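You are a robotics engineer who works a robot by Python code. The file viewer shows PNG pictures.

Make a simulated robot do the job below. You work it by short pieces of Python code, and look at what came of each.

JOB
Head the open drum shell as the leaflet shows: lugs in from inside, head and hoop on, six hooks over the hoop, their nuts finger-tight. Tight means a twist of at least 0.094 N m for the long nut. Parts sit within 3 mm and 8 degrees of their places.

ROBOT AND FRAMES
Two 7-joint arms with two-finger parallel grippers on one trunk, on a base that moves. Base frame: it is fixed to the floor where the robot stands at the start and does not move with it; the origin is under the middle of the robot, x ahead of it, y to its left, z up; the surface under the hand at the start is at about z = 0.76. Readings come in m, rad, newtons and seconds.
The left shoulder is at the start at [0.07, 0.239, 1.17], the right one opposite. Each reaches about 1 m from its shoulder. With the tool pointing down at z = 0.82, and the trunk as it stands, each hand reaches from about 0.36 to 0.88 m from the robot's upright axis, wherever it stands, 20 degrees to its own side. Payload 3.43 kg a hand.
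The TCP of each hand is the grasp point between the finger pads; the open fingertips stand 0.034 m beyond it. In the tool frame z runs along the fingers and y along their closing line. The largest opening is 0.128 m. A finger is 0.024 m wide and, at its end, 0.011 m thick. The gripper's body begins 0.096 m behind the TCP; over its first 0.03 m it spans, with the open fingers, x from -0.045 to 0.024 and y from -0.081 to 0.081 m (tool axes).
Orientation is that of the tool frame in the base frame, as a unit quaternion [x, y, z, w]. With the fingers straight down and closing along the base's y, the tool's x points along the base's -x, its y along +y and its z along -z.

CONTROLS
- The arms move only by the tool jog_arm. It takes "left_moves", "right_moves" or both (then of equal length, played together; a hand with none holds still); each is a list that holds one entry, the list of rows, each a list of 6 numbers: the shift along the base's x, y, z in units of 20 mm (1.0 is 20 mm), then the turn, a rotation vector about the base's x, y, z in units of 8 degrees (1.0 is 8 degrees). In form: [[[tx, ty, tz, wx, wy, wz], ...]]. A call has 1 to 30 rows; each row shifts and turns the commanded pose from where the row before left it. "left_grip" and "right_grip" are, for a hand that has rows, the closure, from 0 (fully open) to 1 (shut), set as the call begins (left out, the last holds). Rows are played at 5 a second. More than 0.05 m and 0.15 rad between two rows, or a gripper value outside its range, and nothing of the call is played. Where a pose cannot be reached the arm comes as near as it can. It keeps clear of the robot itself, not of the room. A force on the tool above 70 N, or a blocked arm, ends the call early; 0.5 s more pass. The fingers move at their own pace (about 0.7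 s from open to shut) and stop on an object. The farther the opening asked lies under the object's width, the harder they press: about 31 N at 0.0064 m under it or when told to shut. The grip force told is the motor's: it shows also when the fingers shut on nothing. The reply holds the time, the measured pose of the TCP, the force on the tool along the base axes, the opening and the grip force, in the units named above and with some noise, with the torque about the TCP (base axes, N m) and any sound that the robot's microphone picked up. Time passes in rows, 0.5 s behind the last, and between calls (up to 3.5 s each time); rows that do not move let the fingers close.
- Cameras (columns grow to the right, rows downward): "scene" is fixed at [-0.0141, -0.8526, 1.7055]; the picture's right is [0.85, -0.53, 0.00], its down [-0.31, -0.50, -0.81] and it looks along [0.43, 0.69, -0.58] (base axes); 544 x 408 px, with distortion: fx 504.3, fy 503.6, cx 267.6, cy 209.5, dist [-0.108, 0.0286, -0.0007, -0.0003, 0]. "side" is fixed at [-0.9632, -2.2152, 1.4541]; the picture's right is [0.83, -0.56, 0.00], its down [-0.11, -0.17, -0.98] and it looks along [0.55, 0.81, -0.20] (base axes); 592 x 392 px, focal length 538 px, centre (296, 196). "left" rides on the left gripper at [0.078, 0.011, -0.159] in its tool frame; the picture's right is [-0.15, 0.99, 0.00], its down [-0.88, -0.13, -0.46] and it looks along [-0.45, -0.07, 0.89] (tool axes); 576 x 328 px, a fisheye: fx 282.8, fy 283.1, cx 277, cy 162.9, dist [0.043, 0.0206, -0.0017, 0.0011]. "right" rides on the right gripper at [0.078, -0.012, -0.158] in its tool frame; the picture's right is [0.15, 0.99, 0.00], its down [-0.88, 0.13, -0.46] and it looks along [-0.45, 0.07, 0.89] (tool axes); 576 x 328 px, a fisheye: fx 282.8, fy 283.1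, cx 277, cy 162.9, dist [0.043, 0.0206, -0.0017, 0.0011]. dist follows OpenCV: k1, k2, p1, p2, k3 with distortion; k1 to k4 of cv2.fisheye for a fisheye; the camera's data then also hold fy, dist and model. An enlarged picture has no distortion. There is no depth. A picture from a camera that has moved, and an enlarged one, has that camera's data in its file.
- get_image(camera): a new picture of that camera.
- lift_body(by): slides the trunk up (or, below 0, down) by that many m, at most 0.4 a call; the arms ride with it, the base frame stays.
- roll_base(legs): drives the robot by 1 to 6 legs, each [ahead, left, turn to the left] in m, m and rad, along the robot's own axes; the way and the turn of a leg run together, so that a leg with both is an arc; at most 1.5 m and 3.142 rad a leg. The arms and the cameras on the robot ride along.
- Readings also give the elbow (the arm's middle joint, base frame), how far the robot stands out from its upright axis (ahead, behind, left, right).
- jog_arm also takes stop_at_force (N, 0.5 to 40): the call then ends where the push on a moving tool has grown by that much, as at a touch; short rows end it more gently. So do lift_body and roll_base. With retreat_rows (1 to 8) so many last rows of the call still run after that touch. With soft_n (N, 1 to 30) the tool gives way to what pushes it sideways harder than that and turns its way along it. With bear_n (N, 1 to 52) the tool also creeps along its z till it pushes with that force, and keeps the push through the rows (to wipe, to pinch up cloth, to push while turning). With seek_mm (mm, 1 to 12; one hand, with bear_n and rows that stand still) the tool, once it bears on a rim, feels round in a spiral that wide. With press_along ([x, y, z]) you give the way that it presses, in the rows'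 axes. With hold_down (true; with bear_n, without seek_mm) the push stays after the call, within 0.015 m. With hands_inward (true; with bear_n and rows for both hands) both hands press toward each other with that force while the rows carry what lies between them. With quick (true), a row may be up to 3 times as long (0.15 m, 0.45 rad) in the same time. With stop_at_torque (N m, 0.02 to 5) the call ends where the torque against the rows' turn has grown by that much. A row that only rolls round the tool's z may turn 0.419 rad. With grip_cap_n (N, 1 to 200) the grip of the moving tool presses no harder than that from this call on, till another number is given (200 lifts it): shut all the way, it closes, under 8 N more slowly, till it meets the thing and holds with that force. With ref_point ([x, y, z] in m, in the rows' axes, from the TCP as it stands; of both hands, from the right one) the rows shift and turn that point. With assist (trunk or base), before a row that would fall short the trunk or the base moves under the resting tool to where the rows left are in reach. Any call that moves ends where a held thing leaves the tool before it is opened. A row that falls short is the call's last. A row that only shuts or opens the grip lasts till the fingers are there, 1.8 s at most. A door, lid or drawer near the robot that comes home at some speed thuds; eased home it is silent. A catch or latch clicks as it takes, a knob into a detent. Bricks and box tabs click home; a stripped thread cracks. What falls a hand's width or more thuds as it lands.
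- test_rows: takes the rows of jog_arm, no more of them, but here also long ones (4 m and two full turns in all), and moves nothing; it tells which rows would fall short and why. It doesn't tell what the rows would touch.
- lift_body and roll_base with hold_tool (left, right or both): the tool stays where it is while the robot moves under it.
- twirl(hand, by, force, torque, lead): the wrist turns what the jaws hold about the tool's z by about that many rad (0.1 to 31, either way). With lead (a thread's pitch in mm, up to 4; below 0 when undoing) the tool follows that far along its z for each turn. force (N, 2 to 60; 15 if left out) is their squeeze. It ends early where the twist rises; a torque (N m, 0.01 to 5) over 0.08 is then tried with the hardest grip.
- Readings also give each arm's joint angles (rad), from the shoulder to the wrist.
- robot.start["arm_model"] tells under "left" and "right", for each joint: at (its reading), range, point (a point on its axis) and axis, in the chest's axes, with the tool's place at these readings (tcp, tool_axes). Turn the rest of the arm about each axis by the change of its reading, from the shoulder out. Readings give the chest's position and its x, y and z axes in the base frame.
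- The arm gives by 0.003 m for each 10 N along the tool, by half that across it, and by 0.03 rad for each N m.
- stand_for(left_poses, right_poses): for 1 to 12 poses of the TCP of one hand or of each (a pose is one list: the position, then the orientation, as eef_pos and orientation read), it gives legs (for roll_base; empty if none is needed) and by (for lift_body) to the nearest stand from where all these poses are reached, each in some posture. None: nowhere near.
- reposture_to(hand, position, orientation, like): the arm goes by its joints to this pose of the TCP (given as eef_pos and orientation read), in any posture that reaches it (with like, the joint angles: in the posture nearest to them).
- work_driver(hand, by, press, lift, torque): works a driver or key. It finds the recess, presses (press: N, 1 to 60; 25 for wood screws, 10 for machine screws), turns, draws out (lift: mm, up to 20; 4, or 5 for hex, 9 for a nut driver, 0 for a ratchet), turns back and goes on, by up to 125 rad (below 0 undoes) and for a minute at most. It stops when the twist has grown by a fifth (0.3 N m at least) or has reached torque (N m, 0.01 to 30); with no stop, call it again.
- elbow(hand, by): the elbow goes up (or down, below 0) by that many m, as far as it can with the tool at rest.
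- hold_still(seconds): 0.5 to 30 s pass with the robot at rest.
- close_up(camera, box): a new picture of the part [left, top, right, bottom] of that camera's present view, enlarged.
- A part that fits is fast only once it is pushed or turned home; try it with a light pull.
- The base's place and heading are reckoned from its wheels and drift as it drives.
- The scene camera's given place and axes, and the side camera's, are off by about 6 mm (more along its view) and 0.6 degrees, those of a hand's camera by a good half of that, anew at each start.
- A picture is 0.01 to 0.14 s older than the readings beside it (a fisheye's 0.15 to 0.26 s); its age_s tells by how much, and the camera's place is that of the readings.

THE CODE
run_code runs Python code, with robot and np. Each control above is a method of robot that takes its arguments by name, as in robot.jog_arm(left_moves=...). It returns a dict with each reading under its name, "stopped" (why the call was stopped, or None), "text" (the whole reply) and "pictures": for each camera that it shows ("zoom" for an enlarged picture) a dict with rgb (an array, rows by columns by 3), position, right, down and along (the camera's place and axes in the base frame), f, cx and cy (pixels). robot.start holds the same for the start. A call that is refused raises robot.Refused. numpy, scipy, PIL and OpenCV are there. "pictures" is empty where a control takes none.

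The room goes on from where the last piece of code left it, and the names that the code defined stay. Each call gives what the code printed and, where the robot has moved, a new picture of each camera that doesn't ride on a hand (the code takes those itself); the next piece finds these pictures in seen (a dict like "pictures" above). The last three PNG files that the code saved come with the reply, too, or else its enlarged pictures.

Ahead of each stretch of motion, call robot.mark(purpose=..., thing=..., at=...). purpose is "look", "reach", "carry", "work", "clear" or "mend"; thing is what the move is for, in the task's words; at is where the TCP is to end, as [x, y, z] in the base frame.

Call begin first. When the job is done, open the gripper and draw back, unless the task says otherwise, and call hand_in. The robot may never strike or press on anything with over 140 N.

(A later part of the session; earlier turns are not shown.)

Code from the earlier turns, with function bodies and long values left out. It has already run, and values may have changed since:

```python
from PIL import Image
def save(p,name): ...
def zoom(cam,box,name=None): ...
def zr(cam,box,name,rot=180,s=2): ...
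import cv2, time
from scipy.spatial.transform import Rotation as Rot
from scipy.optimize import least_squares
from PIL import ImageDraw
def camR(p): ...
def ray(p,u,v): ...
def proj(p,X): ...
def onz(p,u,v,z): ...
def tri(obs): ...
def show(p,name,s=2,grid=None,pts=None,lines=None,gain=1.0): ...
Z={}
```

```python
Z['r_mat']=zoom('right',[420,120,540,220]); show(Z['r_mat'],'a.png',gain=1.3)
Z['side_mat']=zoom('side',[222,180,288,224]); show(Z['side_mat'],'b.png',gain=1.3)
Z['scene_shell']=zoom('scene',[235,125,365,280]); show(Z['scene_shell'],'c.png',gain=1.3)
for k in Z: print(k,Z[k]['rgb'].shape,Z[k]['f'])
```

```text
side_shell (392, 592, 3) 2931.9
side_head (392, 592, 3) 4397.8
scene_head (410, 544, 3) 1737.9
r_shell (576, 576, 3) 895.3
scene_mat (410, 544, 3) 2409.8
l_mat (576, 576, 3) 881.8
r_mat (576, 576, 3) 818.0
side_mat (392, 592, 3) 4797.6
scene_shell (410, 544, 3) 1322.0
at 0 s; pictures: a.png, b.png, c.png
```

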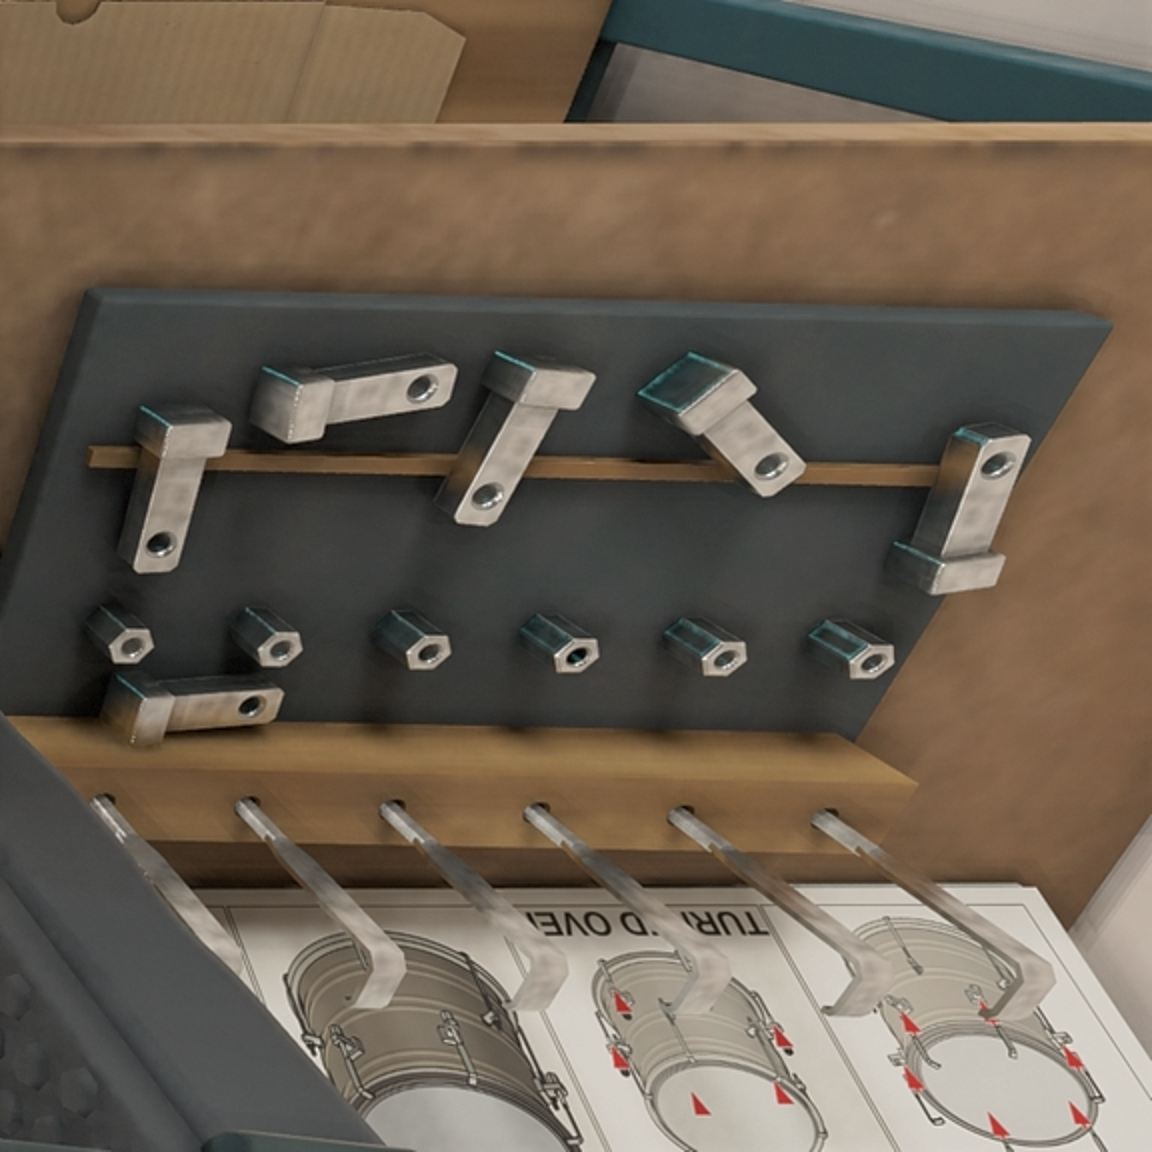

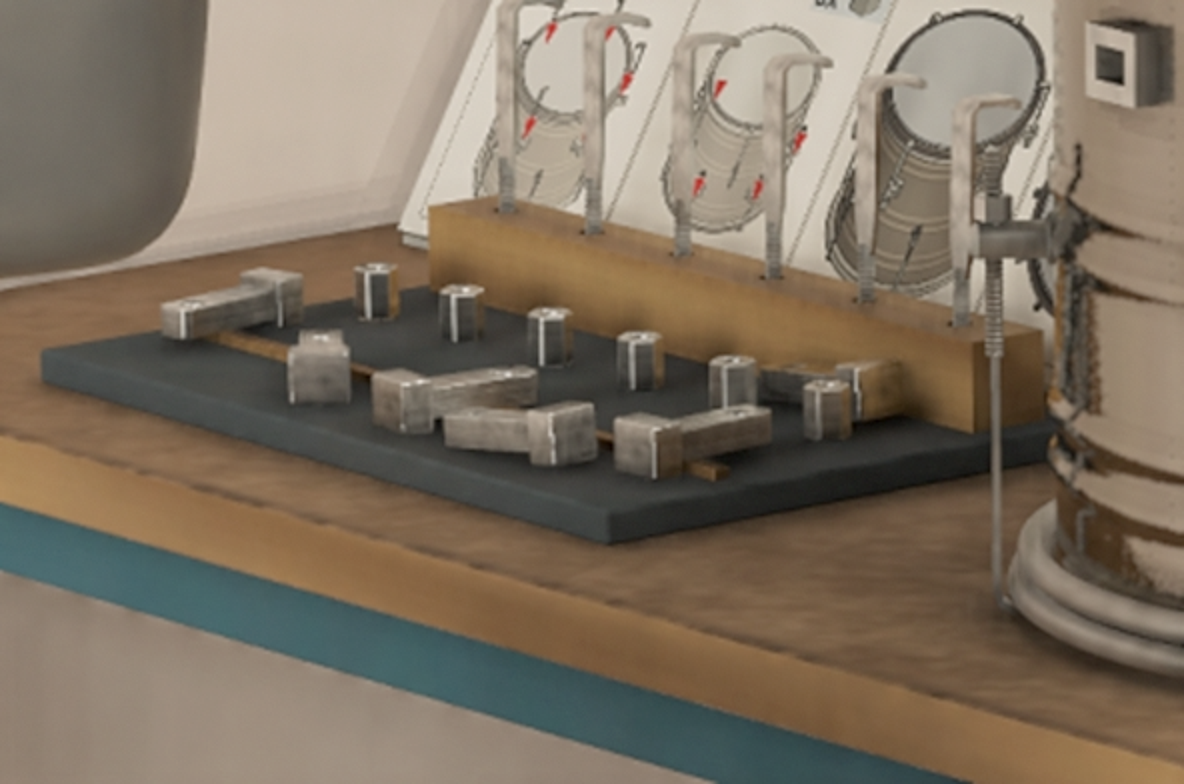

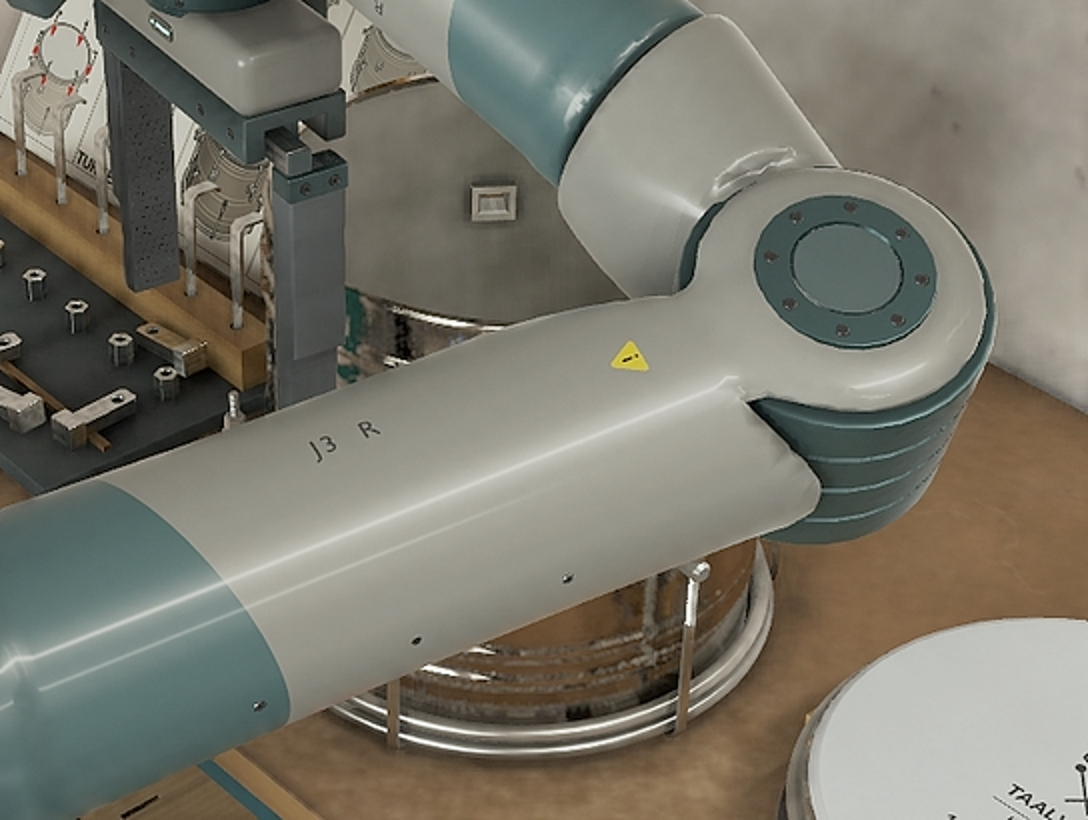

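```python
def N(u,v,s=2): return ((u+.5)/s-.5,(v+.5)/s-.5)
OBS={}
def add(name,**kw):
    OBS.setdefault(name,[])
    for k,uv in kw.items(): OBS[name].append((k,)+N(*uv))
for i,(a,b,c,d) in enumerate(zip([(432,247),(504,299),(577,355),(655,413),(735,473),(818,535)],[(940,622),(768,663),(600,703),(436,742),(275,779),(117,817)],[(871,661),(723,658),(576,655),(428,652),(280,649),(132,646)],[(376,268),(461,289),(550,312),(640,336),(733,360),(827,384)])):
    add('N%d'%(i+1),scene_mat=a,l_mat=b,r_mat=c,side_mat=d)
add('L1',scene_mat=(257,311),l_mat=(905,383),r_mat=(997,464),side_mat=(186,303))
add('L2',scene_mat=(365,387),l_mat=(648,457),r_mat=(771,466),side_mat=(321,336))
add('L3',scene_mat=(524,477),l_mat=(366,572),r_mat=(487,496),side_mat=(514,371))
add('L4',scene_mat=(487,562),r_mat=(422,388),side_mat=(468,412))
add('L5',scene_mat=(733,581),r_mat=(160,543),side_mat=(748,410))
add('L6',scene_mat=(793,457),l_mat=(326,836),r_mat=(252,706))
for i,(a,b,c,d) in enumerate(zip([(554,172),(627,224),(703,278),None,(863,392),(947,451)],[(987,805),(817,841),(651,878),(491,914),(333,949),(178,984)],[(825,818),(682,813),(538,810),(393,807),(247,804),(103,801)],[(506,211),(592,233),(682,255),(771,278),(865,302),(959,325)])):
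    add('H%d'%(i+1),l_mat=b,r_mat=c,side_mat=d)
    if a: add('H%d'%(i+1),scene_mat=a)
add('rackFL',scene_mat=(486,163),l_mat=(1062,750),r_mat=(917,785),side_mat=(429,207))
add('rackFR',scene_mat=(957,492),l_mat=(85,963),side_mat=(975,343))
add('matFL',scene_mat=(123,353),l_mat=(971,193),r_mat=(1113,326),side_mat=(42,352))
add('S180',r_shell=(835,498),side_shell=(333,311),side_mat=(1110,65))
add('R1',scene_mat=(940,572),side_mat=(990,150))
add('R3',r_shell=(85,847),side_shell=(764,406))
add('crossA',scene_head=(251,657),side_head=(243,612))
add('crossAb',scene_head=(247,692),side_head=(243,672))
add('crossB',scene_head=(875,686),side_head=(970,613))
add('crossBb',scene_head=(866,723),side_head=(969,675))
add('crossB2',scene_head=(922,644),side_head=(1029,595))
add('crossA2',scene_head=(186,610),side_head=(168,592))
CAMOF={k:('left' if k.startswith('l_') else 'right' if k.startswith('r_') else k.split('_')[0]) for k in Z}
def corr(p,c):
    # c: dpos (base), drot(base)
    q=dict(p); R=Rot.from_rotvec(c[3:]).as_matrix()
    q['position']=np.array(p['position'])+c[:3]
    for k in('right','down','along'): q[k]=R@np.array(p[k])
    return q
cams=['scene','side','left','right']
names=list(OBS)
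X0=np.array([tri([(Z[k],u,v) for k,u,v in OBS[n]])[0] for n in names])
def res(x):
    C={c:x[6*i:6*i+6] for i,c in enumerate(cams)}; X=x[24:].reshape(-1,3); r=[]
    P={k:corr(Z[k],C[CAMOF[k]]) for k in CAMOF}
    for n,Xi in zip(names,X):
        for k,u,v in OBS[n]: r+=list((proj(P[k],Xi)[0]-(u,v))/0.7)
    for c in cams:
        s=1 if c in('scene','side') else .55
        r+=list(C[c][:3]/(0.004*s))+list(C[c][3:]/(0.007*s))
    return np.array(r)
sol=least_squares(res,np.r_[np.zeros(24),X0.ravel()],loss='soft_l1')
C0={c:sol.x[6*i:6*i+6] for i,c in enumerate(cams)}
for c in cams: print(c,C0[c])
PT=dict(zip(names,sol.x[24:].reshape(-1,3)))
for n,x0 in zip(names,X0): print(n,PT[n],x0)
print(np.sqrt(np.mean(res(sol.x)**2)))
```

```text
scene [-0.002   0.0016  0.      0.007  -0.0024 -0.002 ]
side [ 0.0015 -0.003   0.0014 -0.0024  0.0019  0.0044]
left [ 0.0019 -0.0019  0.0008 -0.0008  0.0014 -0.0017]
right [-0.0016  0.0028 -0.0014  0.0017 -0.0027 -0.0005]
N1 [0.5659 0.6313 0.789 ] [0.5678 0.6283 0.7876]
N2 [0.572  0.5817 0.7894] [0.5741 0.5788 0.7878]
N3 [0.5782 0.5321 0.7894] [0.5803 0.5292 0.7877]
N4 [0.5844 0.4824 0.7893] [0.5867 0.4794 0.7875]
N5 [0.5905 0.4325 0.7894] [0.5928 0.4294 0.7875]
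N6 [0.5964 0.3826 0.7898] [0.5988 0.3793 0.7879]
L1 [0.4938 0.6289 0.7855] [0.4951 0.6257 0.7846]
L2 [0.5054 0.5581 0.7856] [0.5073 0.5549 0.7843]
L3 [0.5287 0.4743 0.7858] [0.5313 0.4707 0.784 ]
L4 [0.4971 0.4374 0.7828] [0.4917 0.4157 0.7933]
L5 [0.5604 0.3769 0.7869] [0.5551 0.3561 0.797 ]
L6 [0.617  0.44   0.7828] [0.6197 0.4405 0.7728]
H1 [0.621  0.6386 0.8016] [0.6232 0.636  0.7998]
H2 [0.6266 0.5886 0.8017] [0.629  0.586  0.7997]
H3 [0.6327 0.5385 0.8018] [0.6353 0.5359 0.7997]
H4 [0.6388 0.4891 0.8018] [0.6429 0.4879 0.8033]
H5 [0.6451 0.439  0.8015] [0.6478 0.4361 0.7994]
H6 [0.6508 0.3891 0.802 ] [0.6536 0.386  0.8   ]
rackFL [0.6037 0.6612 0.8014] [0.6057 0.6583 0.7997]
rackFR [0.6402 0.3629 0.8019] [0.6434 0.3592 0.7998]
matFL [0.4491 0.652  0.7707] [0.4505 0.6482 0.7698]
S180 [0.5345 0.1147 0.9425] [0.5371 0.1068 0.9503]
R1 [0.5413 0.193  0.9035] [0.5242 0.1526 0.92  ]
R3 [ 0.6829 -0.0339  0.9049] [ 0.6858 -0.0387  0.9094]
crossA [ 0.6168 -0.2733  0.7798] [ 0.6066 -0.2928  0.7921]
crossAb [ 0.6173 -0.2734  0.7616] [ 0.6072 -0.2928  0.774 ]
crossB [ 0.789  -0.3975  0.7813] [ 0.7791 -0.4131  0.7916]
crossBb [ 0.7893 -0.3981  0.7627] [ 0.7793 -0.4138  0.7732]
crossB2 [ 0.8171 -0.3932  0.7817] [ 0.8069 -0.4089  0.7919]
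crossA2 [ 0.6112 -0.245   0.7805] [ 0.6007 -0.2654  0.793 ]
0.9363735717584635
at 0 s; pictures: none, as the robot has not moved
```

```python
P={k:corr(Z[k],C0[CAMOF[k]]) for k in Z}
def circ(c,R,z,n=90):
    a=np.linspace(0,2*np.pi,n); return np.c_[c[0]+R*np.cos(a),c[1]+R*np.sin(a),np.full(n,z)]
def cres(p,uv,c,R,z):
    q=proj(p,circ(c,R,z,1441)); return np.min(np.linalg.norm(q-np.array(uv),axis=1))
rim=[('side_shell',(298,117)),('side_shell',(841,113)),('side_shell',(570,73)),('side_shell',(570,154)),('side_shell',(420,149)),('side_shell',(720,148)),('side_shell',(720,80))]+[('r_shell',x) for x in [(330,948),(520,862),(700,818),(880,817),(1050,840),(1125,857)]]+[('scene_shell',x) for x in [(400,80),(350,96),(400,307),(480,326)]]
def pol(c,R,a,z): return np.array([c[0]+R*np.cos(a),c[1]+R*np.sin(a),z])
def res(x):
    c=x[:2];R,zt,Ro,zs,a0=x[2:7];r=[]
    for k,uv in rim:
        X=onz(P[k],*N(*uv),zt); 
        r.append(cres(P[k],N(*uv),c,R,zt))
    for k,uv,j in [('side_shell',(333,311),0),('side_shell',(606,331),1),('side_shell',(839,300),2),('r_shell',(835,498),0),('side_mat',(1110,65),0),('r_shell',(205,730),1)]:
        r+=list(proj(P[k],pol(c,Ro,a0+j*np.pi/3,zs))[0]-N(*uv))
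    r+=list(proj(P['scene_shell'],pol(c,x[7],a0+4*np.pi/3,zs))[0]-N(493,203))
    return np.array(r)
s=least_squares(res,[0.68,0.12,0.135,1.03,0.147,0.943,np.pi,0.13],x_scale=[1,1,1,1,1,1,7,1],diff_step=1e-4)
print(s.x,np.degrees(s.x[6]),res(s.x))
c=s.x[:2];R,zt,Ro,zs,a0=s.x[2:7]
S=[pol(c,Ro,a0+j*np.pi/3,zs) for j in range(6)]
show(P['side_shell'],'a.png',pts=S,lines=[circ(c,R,zt),circ(c,R,0.76)])
show(P['scene_shell'],'b.png',pts=S,lines=[circ(c,R,zt),circ(c,R,0.76)])
hd=[('scene_head',x) for x in [(450,83),(700,148),(905,380),(620,596),(350,530),(165,300),(230,152)]]+[('side_head',x) for x in [(560,250),(300,268),(850,280),(125,350),(1020,375),(570,460),(300,438)]]
s2=least_squares(lambda x:[cres(P[k],N(*uv),x[:2],x[2],x[3]) for k,uv in hd],[0.72,-0.25,0.135,0.82],diff_step=1e-4)
print(s2.x,s2.fun)
hp=[('scene_head',x) for x in [(115,350),(165,515),(300,630),(600,700),(800,660),(905,560)]]+[('side_head',x) for x in [(93,485),(200,565),(400,598),(650,610),(900,583),(1050,505)]]
s3=least_squares(lambda x:[cres(P[k],N(*uv),x[:2],x[2],x[3]) for k,uv in hp],[0.72,-0.25,0.145,0.785],diff_step=1e-4)
print(s3.x,s3.fun)
fl=[('scene_head',x) for x in [(132,340),(190,470),(330,578),(600,640),(800,603),(915,490)]]+[('side_head',x) for x in [(105,405),(200,468),(400,506),(650,515),(900,490),(1040,420)]]
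s4=least_squares(lambda x:[cres(P[k],N(*uv),x[:2],x[2],x[3]) for k,uv in fl],[0.72,-0.25,0.145,0.80],diff_step=1e-4)
print(s4.x,s4.fun)
show(P['side_head'],'c.png',lines=[circ(s2.x[:2],*s2.x[2:]),circ(s3.x[:2],*s3.x[2:]),circ(s4.x[:2],*s4.x[2:])])
```

```text
[0.6772 0.1195 0.132  1.0267 0.1427 0.9432 3.1776 0.1262] 182.06029371138828 [ 2.549   0.4597  0.4858  0.0356  1.1306  0.1787  0.5057  0.7451  0.3603  1.7414  2.0079  2.4257  0.6706  0.2394  0.6991  1.359   2.8983  0.2474
 -0.3461  0.9009  0.8265  1.3378  0.2378 -0.3319  0.6819  1.4924 -1.506  -0.3124 -1.8692  0.7327 -0.1423]
[ 0.7759 -0.2336  0.1347  0.829 ] [2.1949 2.38   2.988  0.4643 0.453  3.9381 0.7756 2.5104 0.6561 2.6085 2.0115 1.7378 0.5404 3.698 ]
[ 0.7763 -0.2324  0.1464  0.7864] [0.2952 2.06   2.3178 2.7069 0.6719 1.3692 2.4049 3.4974 0.106  0.5983 2.378  0.2104]
[ 0.775  -0.2332  0.1427  0.8141] [0.8553 1.4357 1.4669 1.9649 0.9151 0.9355 1.3657 2.1507 1.1219 0.7784 1.5247 0.5949]
at 0 s; pictures: a.png, b.png, c.png
```

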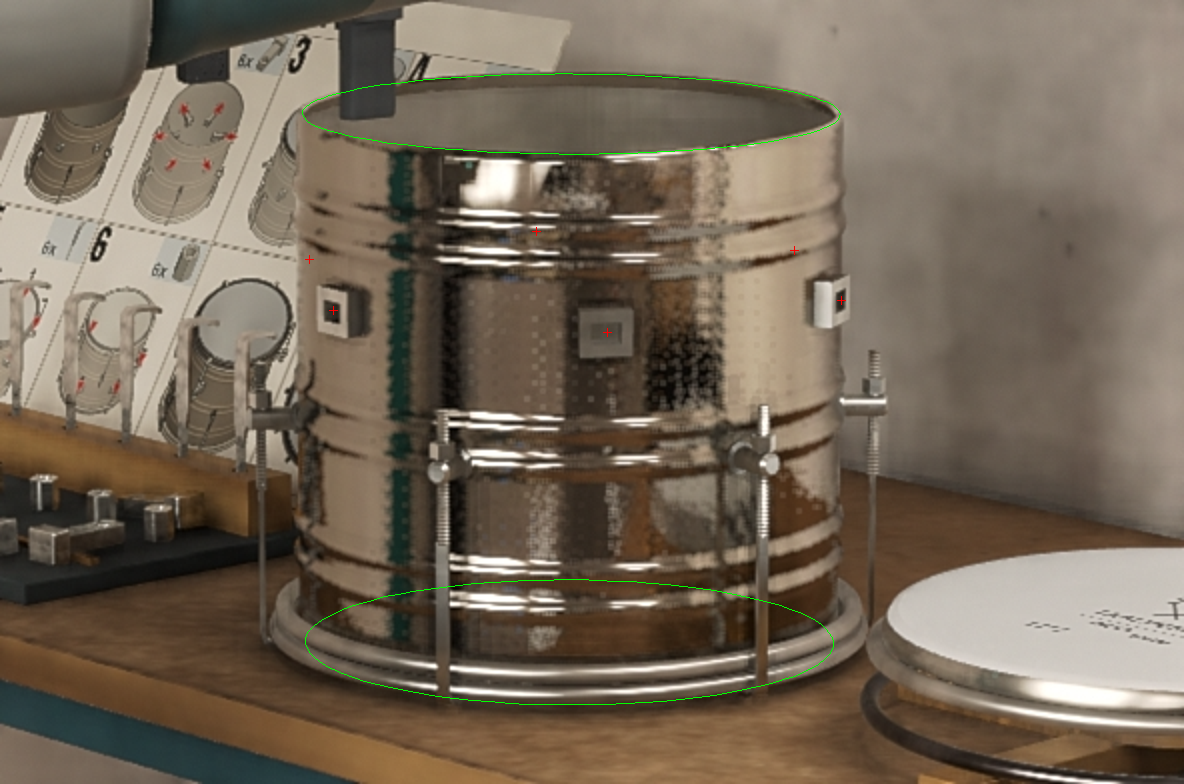

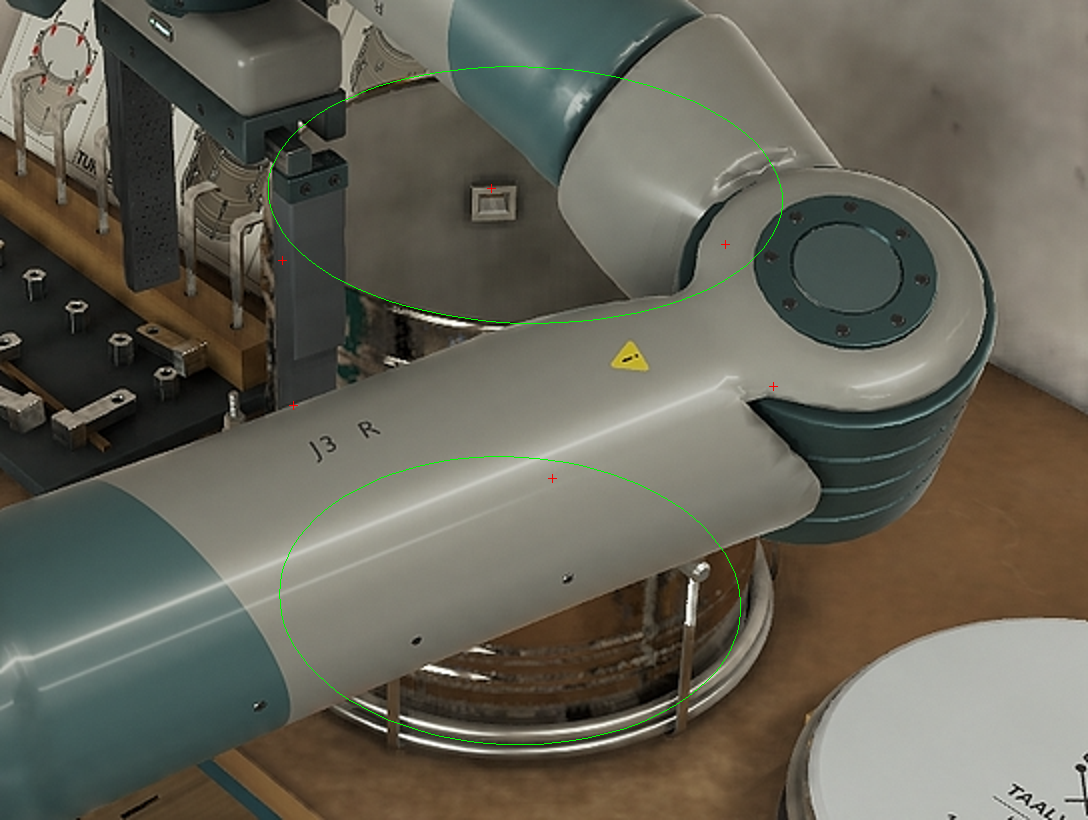

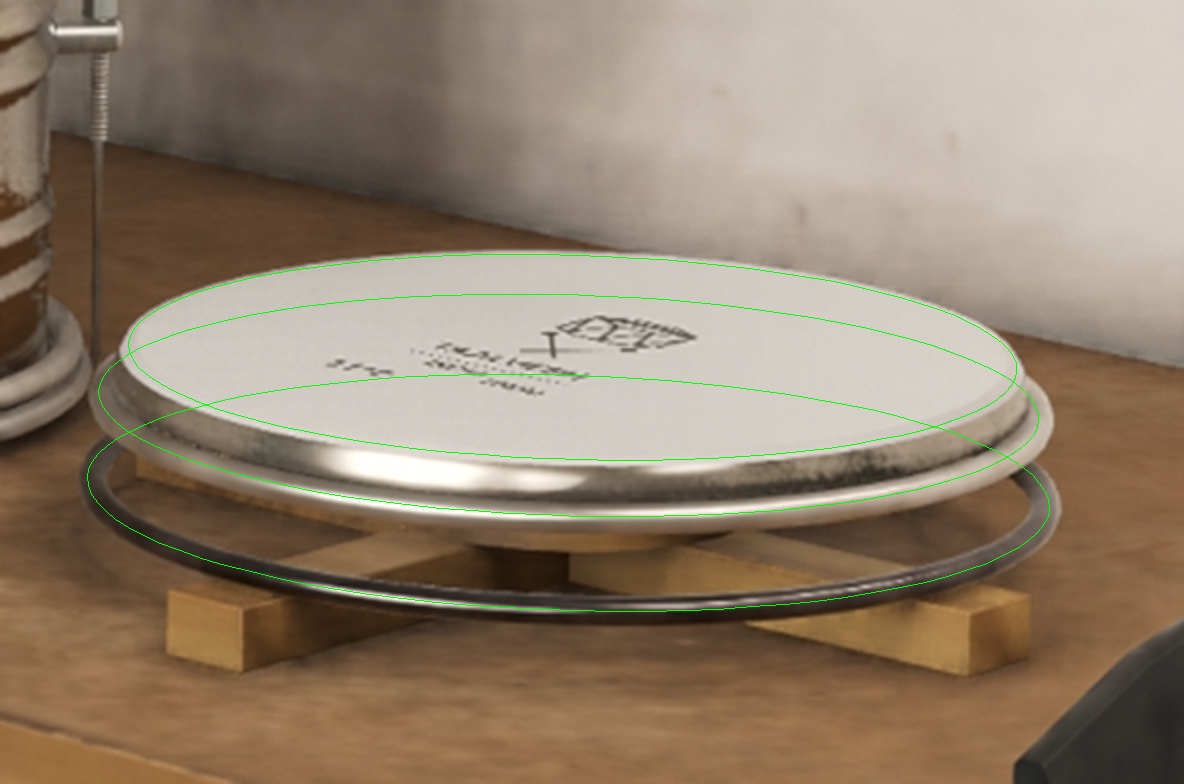

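```python
AM=robot.start['arm_model']
def rv(a,t):
    a=np.asarray(a,float);a=a/np.linalg.norm(a);K=np.array([[0,-a[2],a[1]],[a[2],0,-a[0]],[-a[1],a[0],0]])
    return np.eye(3)+np.sin(t)*K+(1-np.cos(t))*K@K
def fk(h,q,chest=None,full=False):
    m=AM[h];R=np.eye(3);t=np.zeros(3);pts=[];axs=[]
    for i in range(7):
        p=np.array(m['point'][i]);a=np.array(m['axis'][i])
        pts.append(R@p+t);axs.append(R@a)
        Ri=rv(a,q[i]-m['at'][i]); t=R@(p-Ri@p)+t; R=R@Ri
    p=R@np.array(m['tcp'])+t; Rt=R@np.array(m['tool_axes']).T
    cp,cR=chest if chest is not None else (np.array(robot.start['chest position']),np.array(robot.start['chest axes']).T)
    if full: return cR@p+cp,cR@Rt,np.array(pts)@cR.T+cp,np.array(axs)@cR.T
    return cR@p+cp,cR@Rt
print(fk('left',robot.start['left_joint angles']),fk('right',robot.start['right_joint angles']))
def ik(h,p,R,q0,chest=None,it=60,mid=0.0):
    q=np.array(q0,float);rg=np.array(AM[h]['range'])
    for k in range(it):
        pp,RR,pts,axs=fk(h,q,chest,True)
        e=np.r_[p-pp,0.3*Rot.from_matrix(R@RR.T).as_rotvec()]
        if np.linalg.norm(e)<2e-4 and (mid==0 or k>15): break
        J=np.r_[np.cross(axs,pp-pts).T,0.3*axs.T]
        Ji=J.T@np.linalg.inv(J@J.T+1e-4*np.eye(6))
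        dq=Ji@e
        if mid and k<it-10:
            u=(q-rg.mean(1))/(rg[:,1]-rg[:,0])*2
            dq+=(np.eye(7)-Ji@J)@(-mid*u**5)
        dq*=min(1,0.3/np.abs(dq).max())
        q=np.clip(q+dq,rg[:,0]+.03,rg[:,1]-.03)
    pp,RR=fk(h,q,chest)
    return q,np.linalg.norm(np.r_[p-pp,0.3*Rot.from_matrix(R@RR.T).as_rotvec()])
def boxat(cam,X,w):
    p=corr(robot.get_image(camera=cam)['pictures'][cam],C0[cam]) ; u,v=proj(p,X)[0]
    H,W=p['rgb'].shape[:2]
    u=np.clip(u,w/2,W-w/2);v=np.clip(v,w/2,H-w/2)
    return [int(round(u-w/2)),int(round(v-w/2)),int(round(u+w/2)),int(round(v+w/2))]
Z['l_L23']=zoom('left',boxat('left',[0.5,0.51,0.785],80)); show(Z['l_L23'],'a.png',gain=1.3)
Z['scene_L6']=zoom('scene',boxat('scene',[0.58,0.42,0.785],50)); show(Z['scene_L6'],'b.png',gain=1.3)
Z['scene_sock']=zoom('scene',boxat('scene',S[4],40)); show(Z['scene_sock'],'c.png',gain=1.3)
for k in Z: CAMOF[k]=('left' if k.startswith('l_') else 'right' if k.startswith('r_') else k.split('_')[0])
P={k:corr(Z[k],C0[CAMOF[k]]) for k in Z}
```

```text
(array([0.3832, 0.5947, 1.0626]), array([[-1.    , -0.0018,  0.0034],
       [-0.0018,  1.    ,  0.0013],
       [-0.0034,  0.0013, -1.    ]])) (array([0.4397, 0.0095, 1.1014]), array([[-1.    ,  0.0013,  0.002 ],
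       [ 0.0013,  1.    ,  0.0006],
       [-0.002 ,  0.0006, -1.    ]]))
at 0 s; pictures: a.png, b.png, c.png
```

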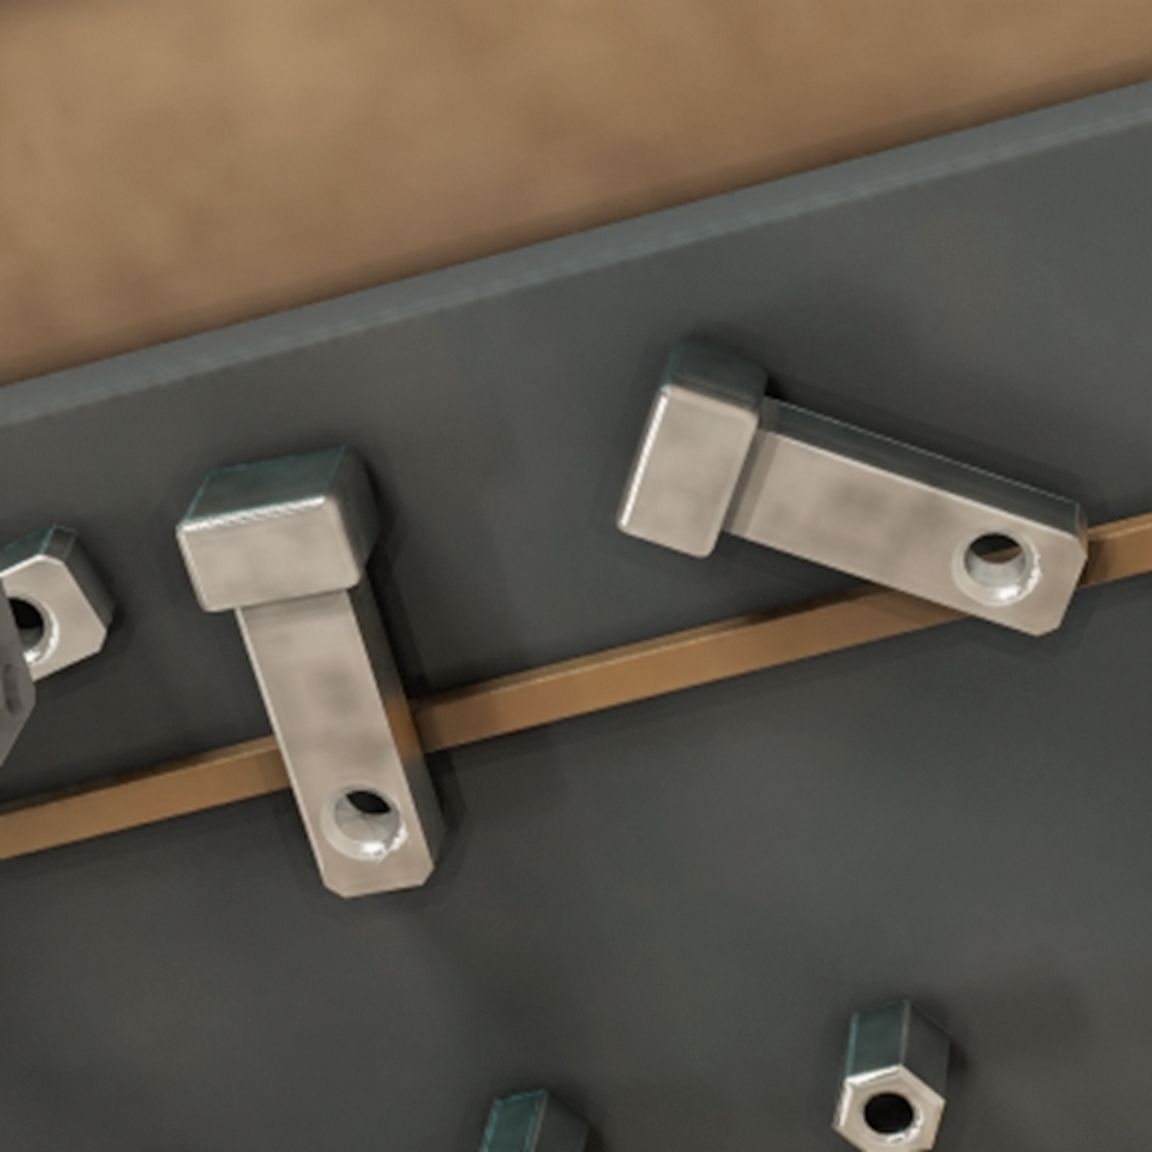

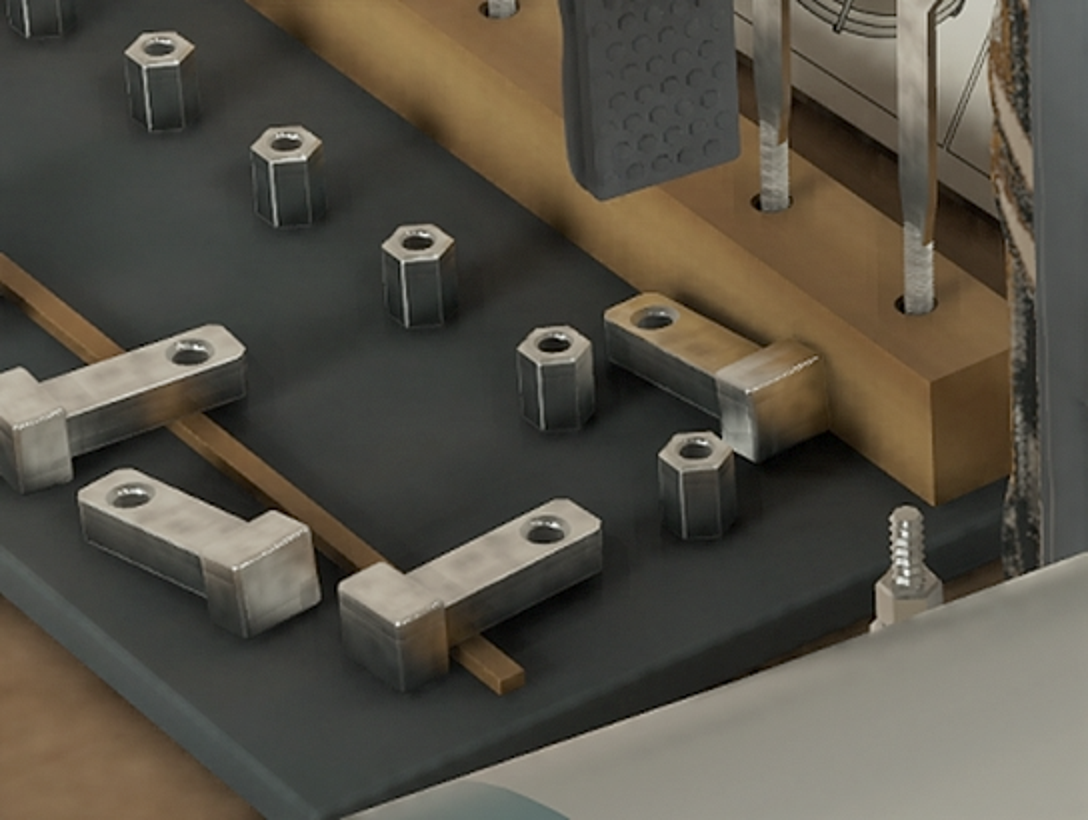

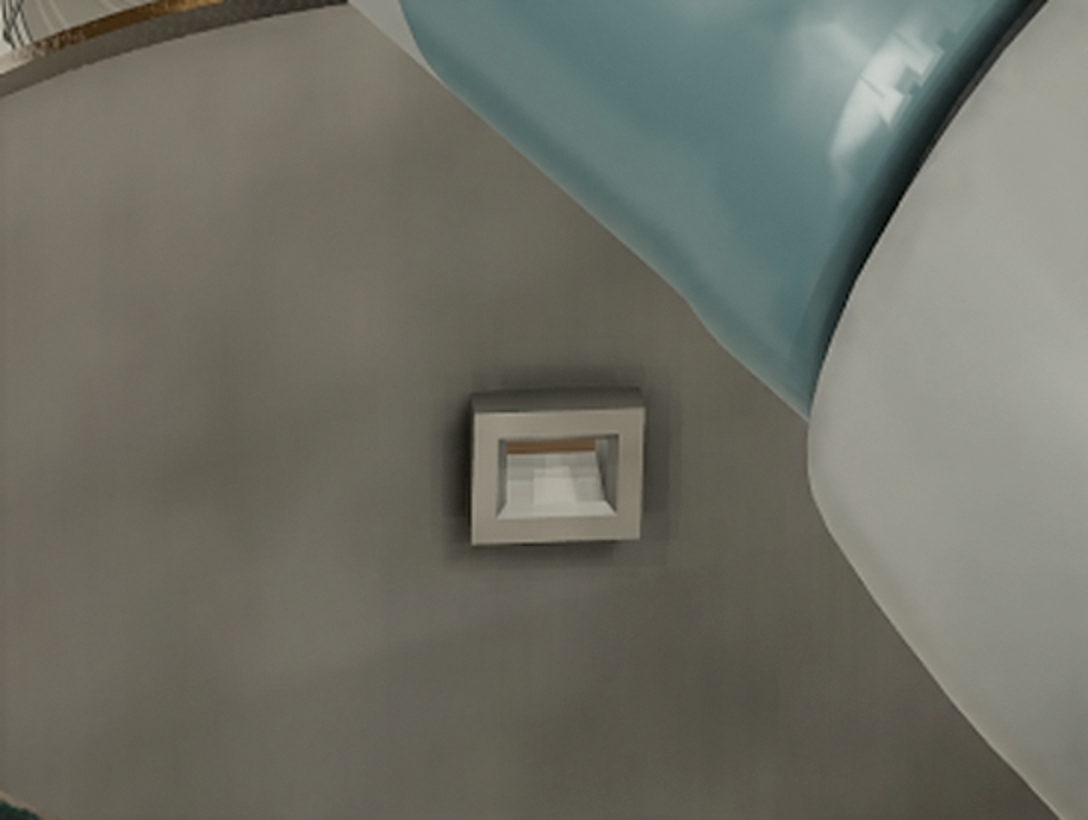

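```python
def oz(k,u,v,z): return onz(P[k],*N(u,v),z)
zs_=0.7857
a=[oz('l_L23',*x,zs_) for x in [(235,608),(347,590),(325,880),(433,866),(345,897),(422,884),(363,823)]]
h=[oz('l_L23',*x,0.790) for x in [(176,530),(333,493),(363,583),(204,613)]]
D=np.linalg.norm
print('shank w',D(a[0]-a[1]),D(a[2]-a[3]),'tipw',D(a[4]-a[5]))
tip=(a[4]+a[5])/2; hb=(h[0]+h[1])/2; hf=(h[2]+h[3])/2; d=(tip-hb)[:2];d/=D(d)
print('L3 heading',np.degrees(np.arctan2(d[1],d[0])),'hole->tip',(tip-a[6])[:2]@d,'hole->headfront',(hf-a[6])[:2]@d,'hole->headback',(hb-a[6])[:2]@d,'head w',D(h[0]-h[1]),D(h[2]-h[3]),a[6])
print('hole dia',D(oz('l_L23',321,830,zs_)-oz('l_L23',406,816,zs_)),D(oz('l_L23',333,825,zs_)-oz('l_L23',397,815,zs_)))
print('nut AC',D(oz('l_L23',832,1127,.7894)-oz('l_L23',944,1102,.7894)), 'nut hole',D(oz('l_L23',864,1117,.7894)-oz('l_L23',914,1107,.7894)))
def onplane(p,u,v,X,n):
    o,dd=ray(p,u,v); return o+dd*((X-o)@n)/(dd@n)
n=np.array([np.cos(a0+4*np.pi/3),np.sin(a0+4*np.pi/3),0]);t=np.array([-n[1],n[0],0])
X=pol(c,0.1262,a0+4*np.pi/3,zs)
for uv in [(474,414),(645,405),(639,538),(472,544),(499,439),(619,434),(616,515),(498,519)]:
    Y=onplane(P['scene_sock'],*N(*uv),X,n)-X; print(uv,Y@t,Y[2])
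n=np.array([np.cos(a0),np.sin(a0),0]);t=np.array([-n[1],n[0],0]);X=S[0]
for uv in [(765,466),(883,473),(907,532),(783,524),(795,481),(864,486),(876,515),(806,510)]:
    Y=onplane(P['r_shell'],*N(*uv),X,n)-X; print('outer',uv,Y@t,Y[2])
# lug heads
LH={}
LH['L1']=tri([(P['scene_mat'],*N(335,263)),(P['l_mat'],*N(966,506)),(P['r_mat'],*N(967,574))])
LH['L2']=tri([(P['scene_mat'],*N(352,438)),(P['l_mat'],*N(511,416)),(P['r_mat'],*N(717,401))])
LH['L3']=tri([(P['scene_mat'],*N(421,504)),(P['l_mat'],*N(322,453)),(P['r_mat'],*N(556,389))])
LH['L4']=tri([(P['scene_mat'],*N(561,588)),(P['r_mat'],*N(313,409))])
LH['L5']=tri([(P['scene_mat'],*N(640,619)),(P['r_mat'],*N(196,438))])
LH['L6']=tri([(P['scene_mat'],*N(862,487)),(P['l_mat'],*N(204,881)),(P['r_mat'],*N(149,720))])
for k in LH:
    v=PT[k]-LH[k][0]; print(k,LH[k],'heading',np.degrees(np.arctan2(v[1],v[0])),D(v[:2]),v[2])
print('hook tops',tri([(P['scene_mat'],*N(893,192)),(P['r_mat'],*N(378,992)),(P['side_mat'],*N(897,75))]),tri([(P['scene_mat'],*N(650,33)),(P['r_mat'],*N(858,1003)),(P['side_mat'],*N(622,14))]))
```

```text
shank w 0.014062832422158621 0.01392786291578675 tipw 0.01006407882832981
L3 heading 1.900483355645427 hole->tip 0.009834371724125782 hole->headfront -0.03361152600854334 hole->headback -0.04520858847474995 head w 0.019778224004377988 0.019934530455154358 [0.5289 0.474  0.7857]
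hole dia 0.010997549063999863 0.00825631552597747
nut AC 0.015037205583298293 nut hole 0.006662450112692793
(474, 414) 0.012959998549803823 0.010350379835169066
(645, 405) -0.012226565444566892 0.010844413023829103
(639, 538) -0.012009648521996145 -0.011694704390155963
(472, 544) 0.012809925105964485 -0.011688122748082841
(499, 439) 0.009183793394066083 0.00598846253460017
(619, 434) -0.008527445670827598 0.0061113119364363255
(616, 515) -0.008473379166749487 -0.007621327018745849
(498, 519) 0.009037680310675917 -0.007578394290598034
outer (765, 466) 0.012252711496400379 -0.011292838598424892
outer (883, 473) -0.01324956757200688 -0.01327052439904608
outer (907, 532) -0.012466985924586973 0.01025697228036404
outer (783, 524) 0.012783433196580074 0.011779516305925775
outer (795, 481) 0.006911310837337663 -0.006112406110572066
outer (864, 486) -0.007712959133377658 -0.006840122756733402
outer (876, 515) -0.007520702183464312 0.004690471738122981
outer (806, 510) 0.006908967975933242 0.005394341393334612
L1 (array([0.5309, 0.6417, 0.7883]), [0.0002, 0.0001, 0.0003]) heading -160.9664383977029 0.03918475567220538 -0.002807057490159859
L2 (array([0.4864, 0.5246, 0.789 ]), [0.0002, 0.0, 0.0002]) heading 60.393549326375314 0.038588172995426794 -0.0033417642584439022
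L3 (array([0.4895, 0.4725, 0.7894]), [0.0003, 0.0001, 0.0003]) heading 2.681526474863496 0.03929200234737308 -0.0035651174994435486
L4 (array([0.5077, 0.4016, 0.7888]), [0.0006, 0.0006]) heading 106.50640645161421 0.03730082426229158 -0.006002321170624492
L5 (array([0.5218, 0.3697, 0.7897]), [0.0003, 0.0003]) heading 10.561768829592772 0.039316424677127274 -0.00275258821757407
L6 (array([0.6238, 0.4015, 0.7893]), [0.0001, 0.0, 0.0]) heading 99.99583978634041 0.039056085799586054 -0.0064786134249997795
hook tops (array([0.6606, 0.441 , 0.8758]), [0.0011, 0.0006, 0.0007]) (array([0.6425, 0.5905, 0.8756]), [0.0005, 0.001, 0.0011])
at 0 s; pictures: none, as the robot has not moved
```

```python
def Rdown(psi):
    # fingers down; tool -x points along heading psi (deg)
    return Rot.from_euler('z',psi,degrees=True).as_matrix()@np.diag([-1.,1,-1])
def hv(a): return np.array([np.cos(np.radians(a)),np.sin(np.radians(a)),0.])
def follow(h,way,q,chest=None,step=0.03):
    # way: list of (pos,psi)
    out=[]
    for (p0,a0_),(p1,a1) in zip(way[:-1],way[1:]):
        n=int(max(D(np.array(p1)-p0)/step,abs(a1-a0_)/10,1))
        worst=0
        for k in range(1,n+1):
            q,e=ik(h,np.array(p0)+(np.array(p1)-p0)*k/n,Rdown(a0_+(a1-a0_)*k/n),q,chest,it=15); worst=max(worst,e)
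        out.append((q.copy(),worst))
    return out
cs=np.array([c[0],c[1],0])
for dx,dy,dz in [(0,0,0),(0,0,0.1),(0.08,0.05,0.1)]:
    chest=(np.array(robot.start['chest position'])+[dx,dy,dz],np.eye(3))
    print('shift',dx,dy,dz)
    for L,ps,sa in [('L2',60,62),('L4',106,122),('L3',3,2),('L5',10,-58),('L1',-161,-178),('L3',-90,-118)]:
        g=LH[L][0]*[1,1,0]+[0,0,0.81]
        way=[(np.array(robot.start['left_eef_pos'])+[dx,dy,dz],0),(g+[0,0,.1],ps),(g,ps),(g+[0,0,.27],ps),(cs+hv(sa)*0.05+[0,0,1.08],sa),(cs+hv(sa)*0.113+[0,0,0.972],sa)]
        o=follow('left',way,robot.start['left_joint angles'],chest)
        print(L,[round(e,4) for q,e in o],o[1][0].round(2),o[-1][0].round(2))
ps=np.array([robot.get_image(camera='left')['pictures']['left']['position'] for i in range(5)]);print(ps)
```

```text
shift 0 0 0
L2 [np.float64(0.0002), np.float64(0.0), np.float64(0.0), np.float64(0.109), np.float64(0.1157)] [-0.93  2.02  0.3   1.85  1.69 -0.86  1.56] [-1.12  2.54  0.97  1.29  2.03 -1.26  1.75]
L4 [np.float64(0.0001), np.float64(0.0), np.float64(0.0), np.float64(0.0615), np.float64(0.0443)] [-1.02  2.33  0.32  1.97  1.68 -0.68  2.71] [-1.04  2.54  0.84  1.74  1.99 -1.11  2.97]
L3 [np.float64(0.0001), np.float64(0.0), np.float64(0.0), np.float64(0.1767), np.float64(0.2616)] [-0.99  2.09  0.36  1.93  1.63 -0.84  0.73] [-1.12  2.54  1.04  1.11  2.06 -1.28  0.73]
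L5 [np.float64(0.0002), np.float64(0.0), np.float64(0.0), np.float64(0.193), np.float64(0.288)] [-1.09  2.34  0.45  1.96  1.65 -0.75  1.11] [-1.12  2.54  1.13  1.32  1.98 -1.26 -0.03]
L1 [np.float64(0.0001), np.float64(0.0), np.float64(0.0), np.float64(0.0856), np.float64(0.0763)] [-1.09  1.98  0.45  1.43  1.91 -0.95 -2.76] [-1.12  2.54  1.12  1.89  1.85 -1.23 -1.83]
L3 [np.float64(0.0002), np.float64(0.0), np.float64(0.0), np.float64(0.1502), np.float64(0.2036)] [-1.    2.07  0.39  1.93  1.62 -0.86 -0.89] [-1.12  2.54  1.17  1.67  1.89 -1.24 -0.8 ]
shift 0 0 0.1
L2 [np.float64(0.0002), np.float64(0.0474), np.float64(0.0), np.float64(0.1248), np.float64(0.1671)] [-1.12  2.21  0.2   1.73  1.75 -0.51  1.57] [-1.12  2.54  0.8   1.33  2.06 -1.03  1.75]
L4 [np.float64(0.0002), np.float64(0.0692), np.float64(0.0172), np.float64(0.0687), np.float64(0.06)] [-1.12  2.52  0.17  1.86  1.61 -0.36  2.84] [-1.12  2.54  0.71  1.74  1.91 -0.9   2.97]
L3 [np.float64(0.0001), np.float64(0.0538), np.float64(0.0), np.float64(0.1894), np.float64(0.2997)] [-1.12  2.31  0.19  1.82  1.64 -0.45  0.81] [-1.12  2.54  0.89  1.17  2.09 -1.07  0.75]
L5 [np.float64(0.0002), np.float64(0.0829), np.float64(0.0369), np.float64(0.2059), np.float64(0.3246)] [-1.12  2.54  0.23  1.86  1.61 -0.39  1.22] [-1.12  2.54  0.99  1.37  1.96 -1.06  0.  ]
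L1 [np.float64(0.0001), np.float64(0.0), np.float64(0.0013), np.float64(0.0014), np.float64(0.0)] [ 0.47  1.07 -0.51  1.3   1.14 -1.48 -2.82] [ 1.14  0.49 -1.15  1.87  1.26 -1.87 -1.85]
L3 [np.float64(0.0002), np.float64(0.0), np.float64(0.0021), np.float64(0.0014), np.float64(0.0)] [ 0.32  1.01 -0.47  1.81  1.03 -1.61 -1.12] [ 1.22  0.24 -1.21  1.54  1.21 -1.82 -0.87]
shift 0.08 0.05 0.1
L2 [np.float64(0.0), np.float64(0.0), np.float64(0.0), np.float64(0.0016), np.float64(0.0)] [ 0.09  1.21 -0.47  2.03  1.09 -1.43  1.64] [ 1.2   0.51 -1.15  1.59  1.25 -1.79  2.05]
L4 [np.float64(0.0308), np.float64(0.1766), np.float64(0.1254), np.float64(0.1088), np.float64(0.1177)] [-1.12  2.23  0.55  2.18  1.1  -0.84  2.97] [-0.97  2.54  0.45  2.07  1.79 -0.53  2.97]
L3 [np.float64(0.0001), np.float64(0.0), np.float64(0.001), np.float64(0.0016), np.float64(0.0)] [ 0.15  1.09 -0.49  2.1   1.01 -1.56  0.74] [ 1.28  0.25 -1.21  1.24  1.21 -1.74  0.94]
L5 [np.float64(0.0001), np.float64(0.0862), np.float64(0.0398), np.float64(0.1934), np.float64(0.3106)] [-1.12  2.54  0.25  2.13  1.03 -0.48  1.87] [-1.12  2.54  1.04  1.61  1.84 -1.04  0.28]
L1 [np.float64(0.0), np.float64(0.0), np.float64(0.0), np.float64(0.0014), np.float64(0.0)] [ 0.27  1.29 -0.61  1.68  1.26 -1.29 -2.54] [ 1.14  0.42 -1.23  2.07  1.29 -1.88 -1.57]
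L3 [np.float64(0.0), np.float64(0.0), np.float64(0.0004), np.float64(0.0015), np.float64(0.0)] [ 0.21  1.14 -0.59  2.1   1.03 -1.5  -0.85] [ 1.21  0.19 -1.28  1.74  1.25 -1.83 -0.61]
[[0.3087 0.608  1.2177]
 [0.3087 0.608  1.2177]
 [0.3087 0.608  1.2177]
 [0.3087 0.608  1.2177]
 [0.3087 0.608  1.2177]]
at 0 s; pictures: none, as the robot has not moved
```

```python
ST={'r':robot.start}
CMD={h:[np.array(robot.start[h+'_eef_pos']),Rdown(0)] for h in('left','right')}
def rowsfrom(p0,R0,poses):
    rows=[]
    for p,R in poses:
        w=Rot.from_matrix(R@R0.T).as_rotvec()
        rows.append([float(x) for x in np.r_[(np.array(p)-p0)/0.02,np.degrees(w)/8]]); p0,R0=np.array(p),R
    return rows
for L,ps,sa in [('L2',60,62),('L4',106,122),('L3',3,2),('L5',10,-58),('L1',-161,-178),('L3',-90,-118)]:
    g=LH[L][0]*[1,1,0]+[0,0,0.81]
    way=[(g+[0,0,.1],ps),(g,ps),(g+[0,0,.27],ps),(cs+hv(sa)*0.05+[0,0,1.08],sa),(cs+hv(sa)*0.05+[0,0,0.972],sa),(cs+hv(sa)*0.113+[0,0,0.972],sa)]
    r=robot.test_rows(left_moves=[rowsfrom(*CMD['left'],[(p,Rdown(a)) for p,a in way])])
    print(L,r['text'])
print(r.keys())
```

```text
L2 every row is in reach
L4 every row is in reach
L3 every row is in reach
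L5 every row is in reach
L1 every row is in reach
L3 every row is in reach
dict_keys(['stopped', 'text', 'every row is in reach', 'pictures'])
at 0 s; pictures: scene, side
```

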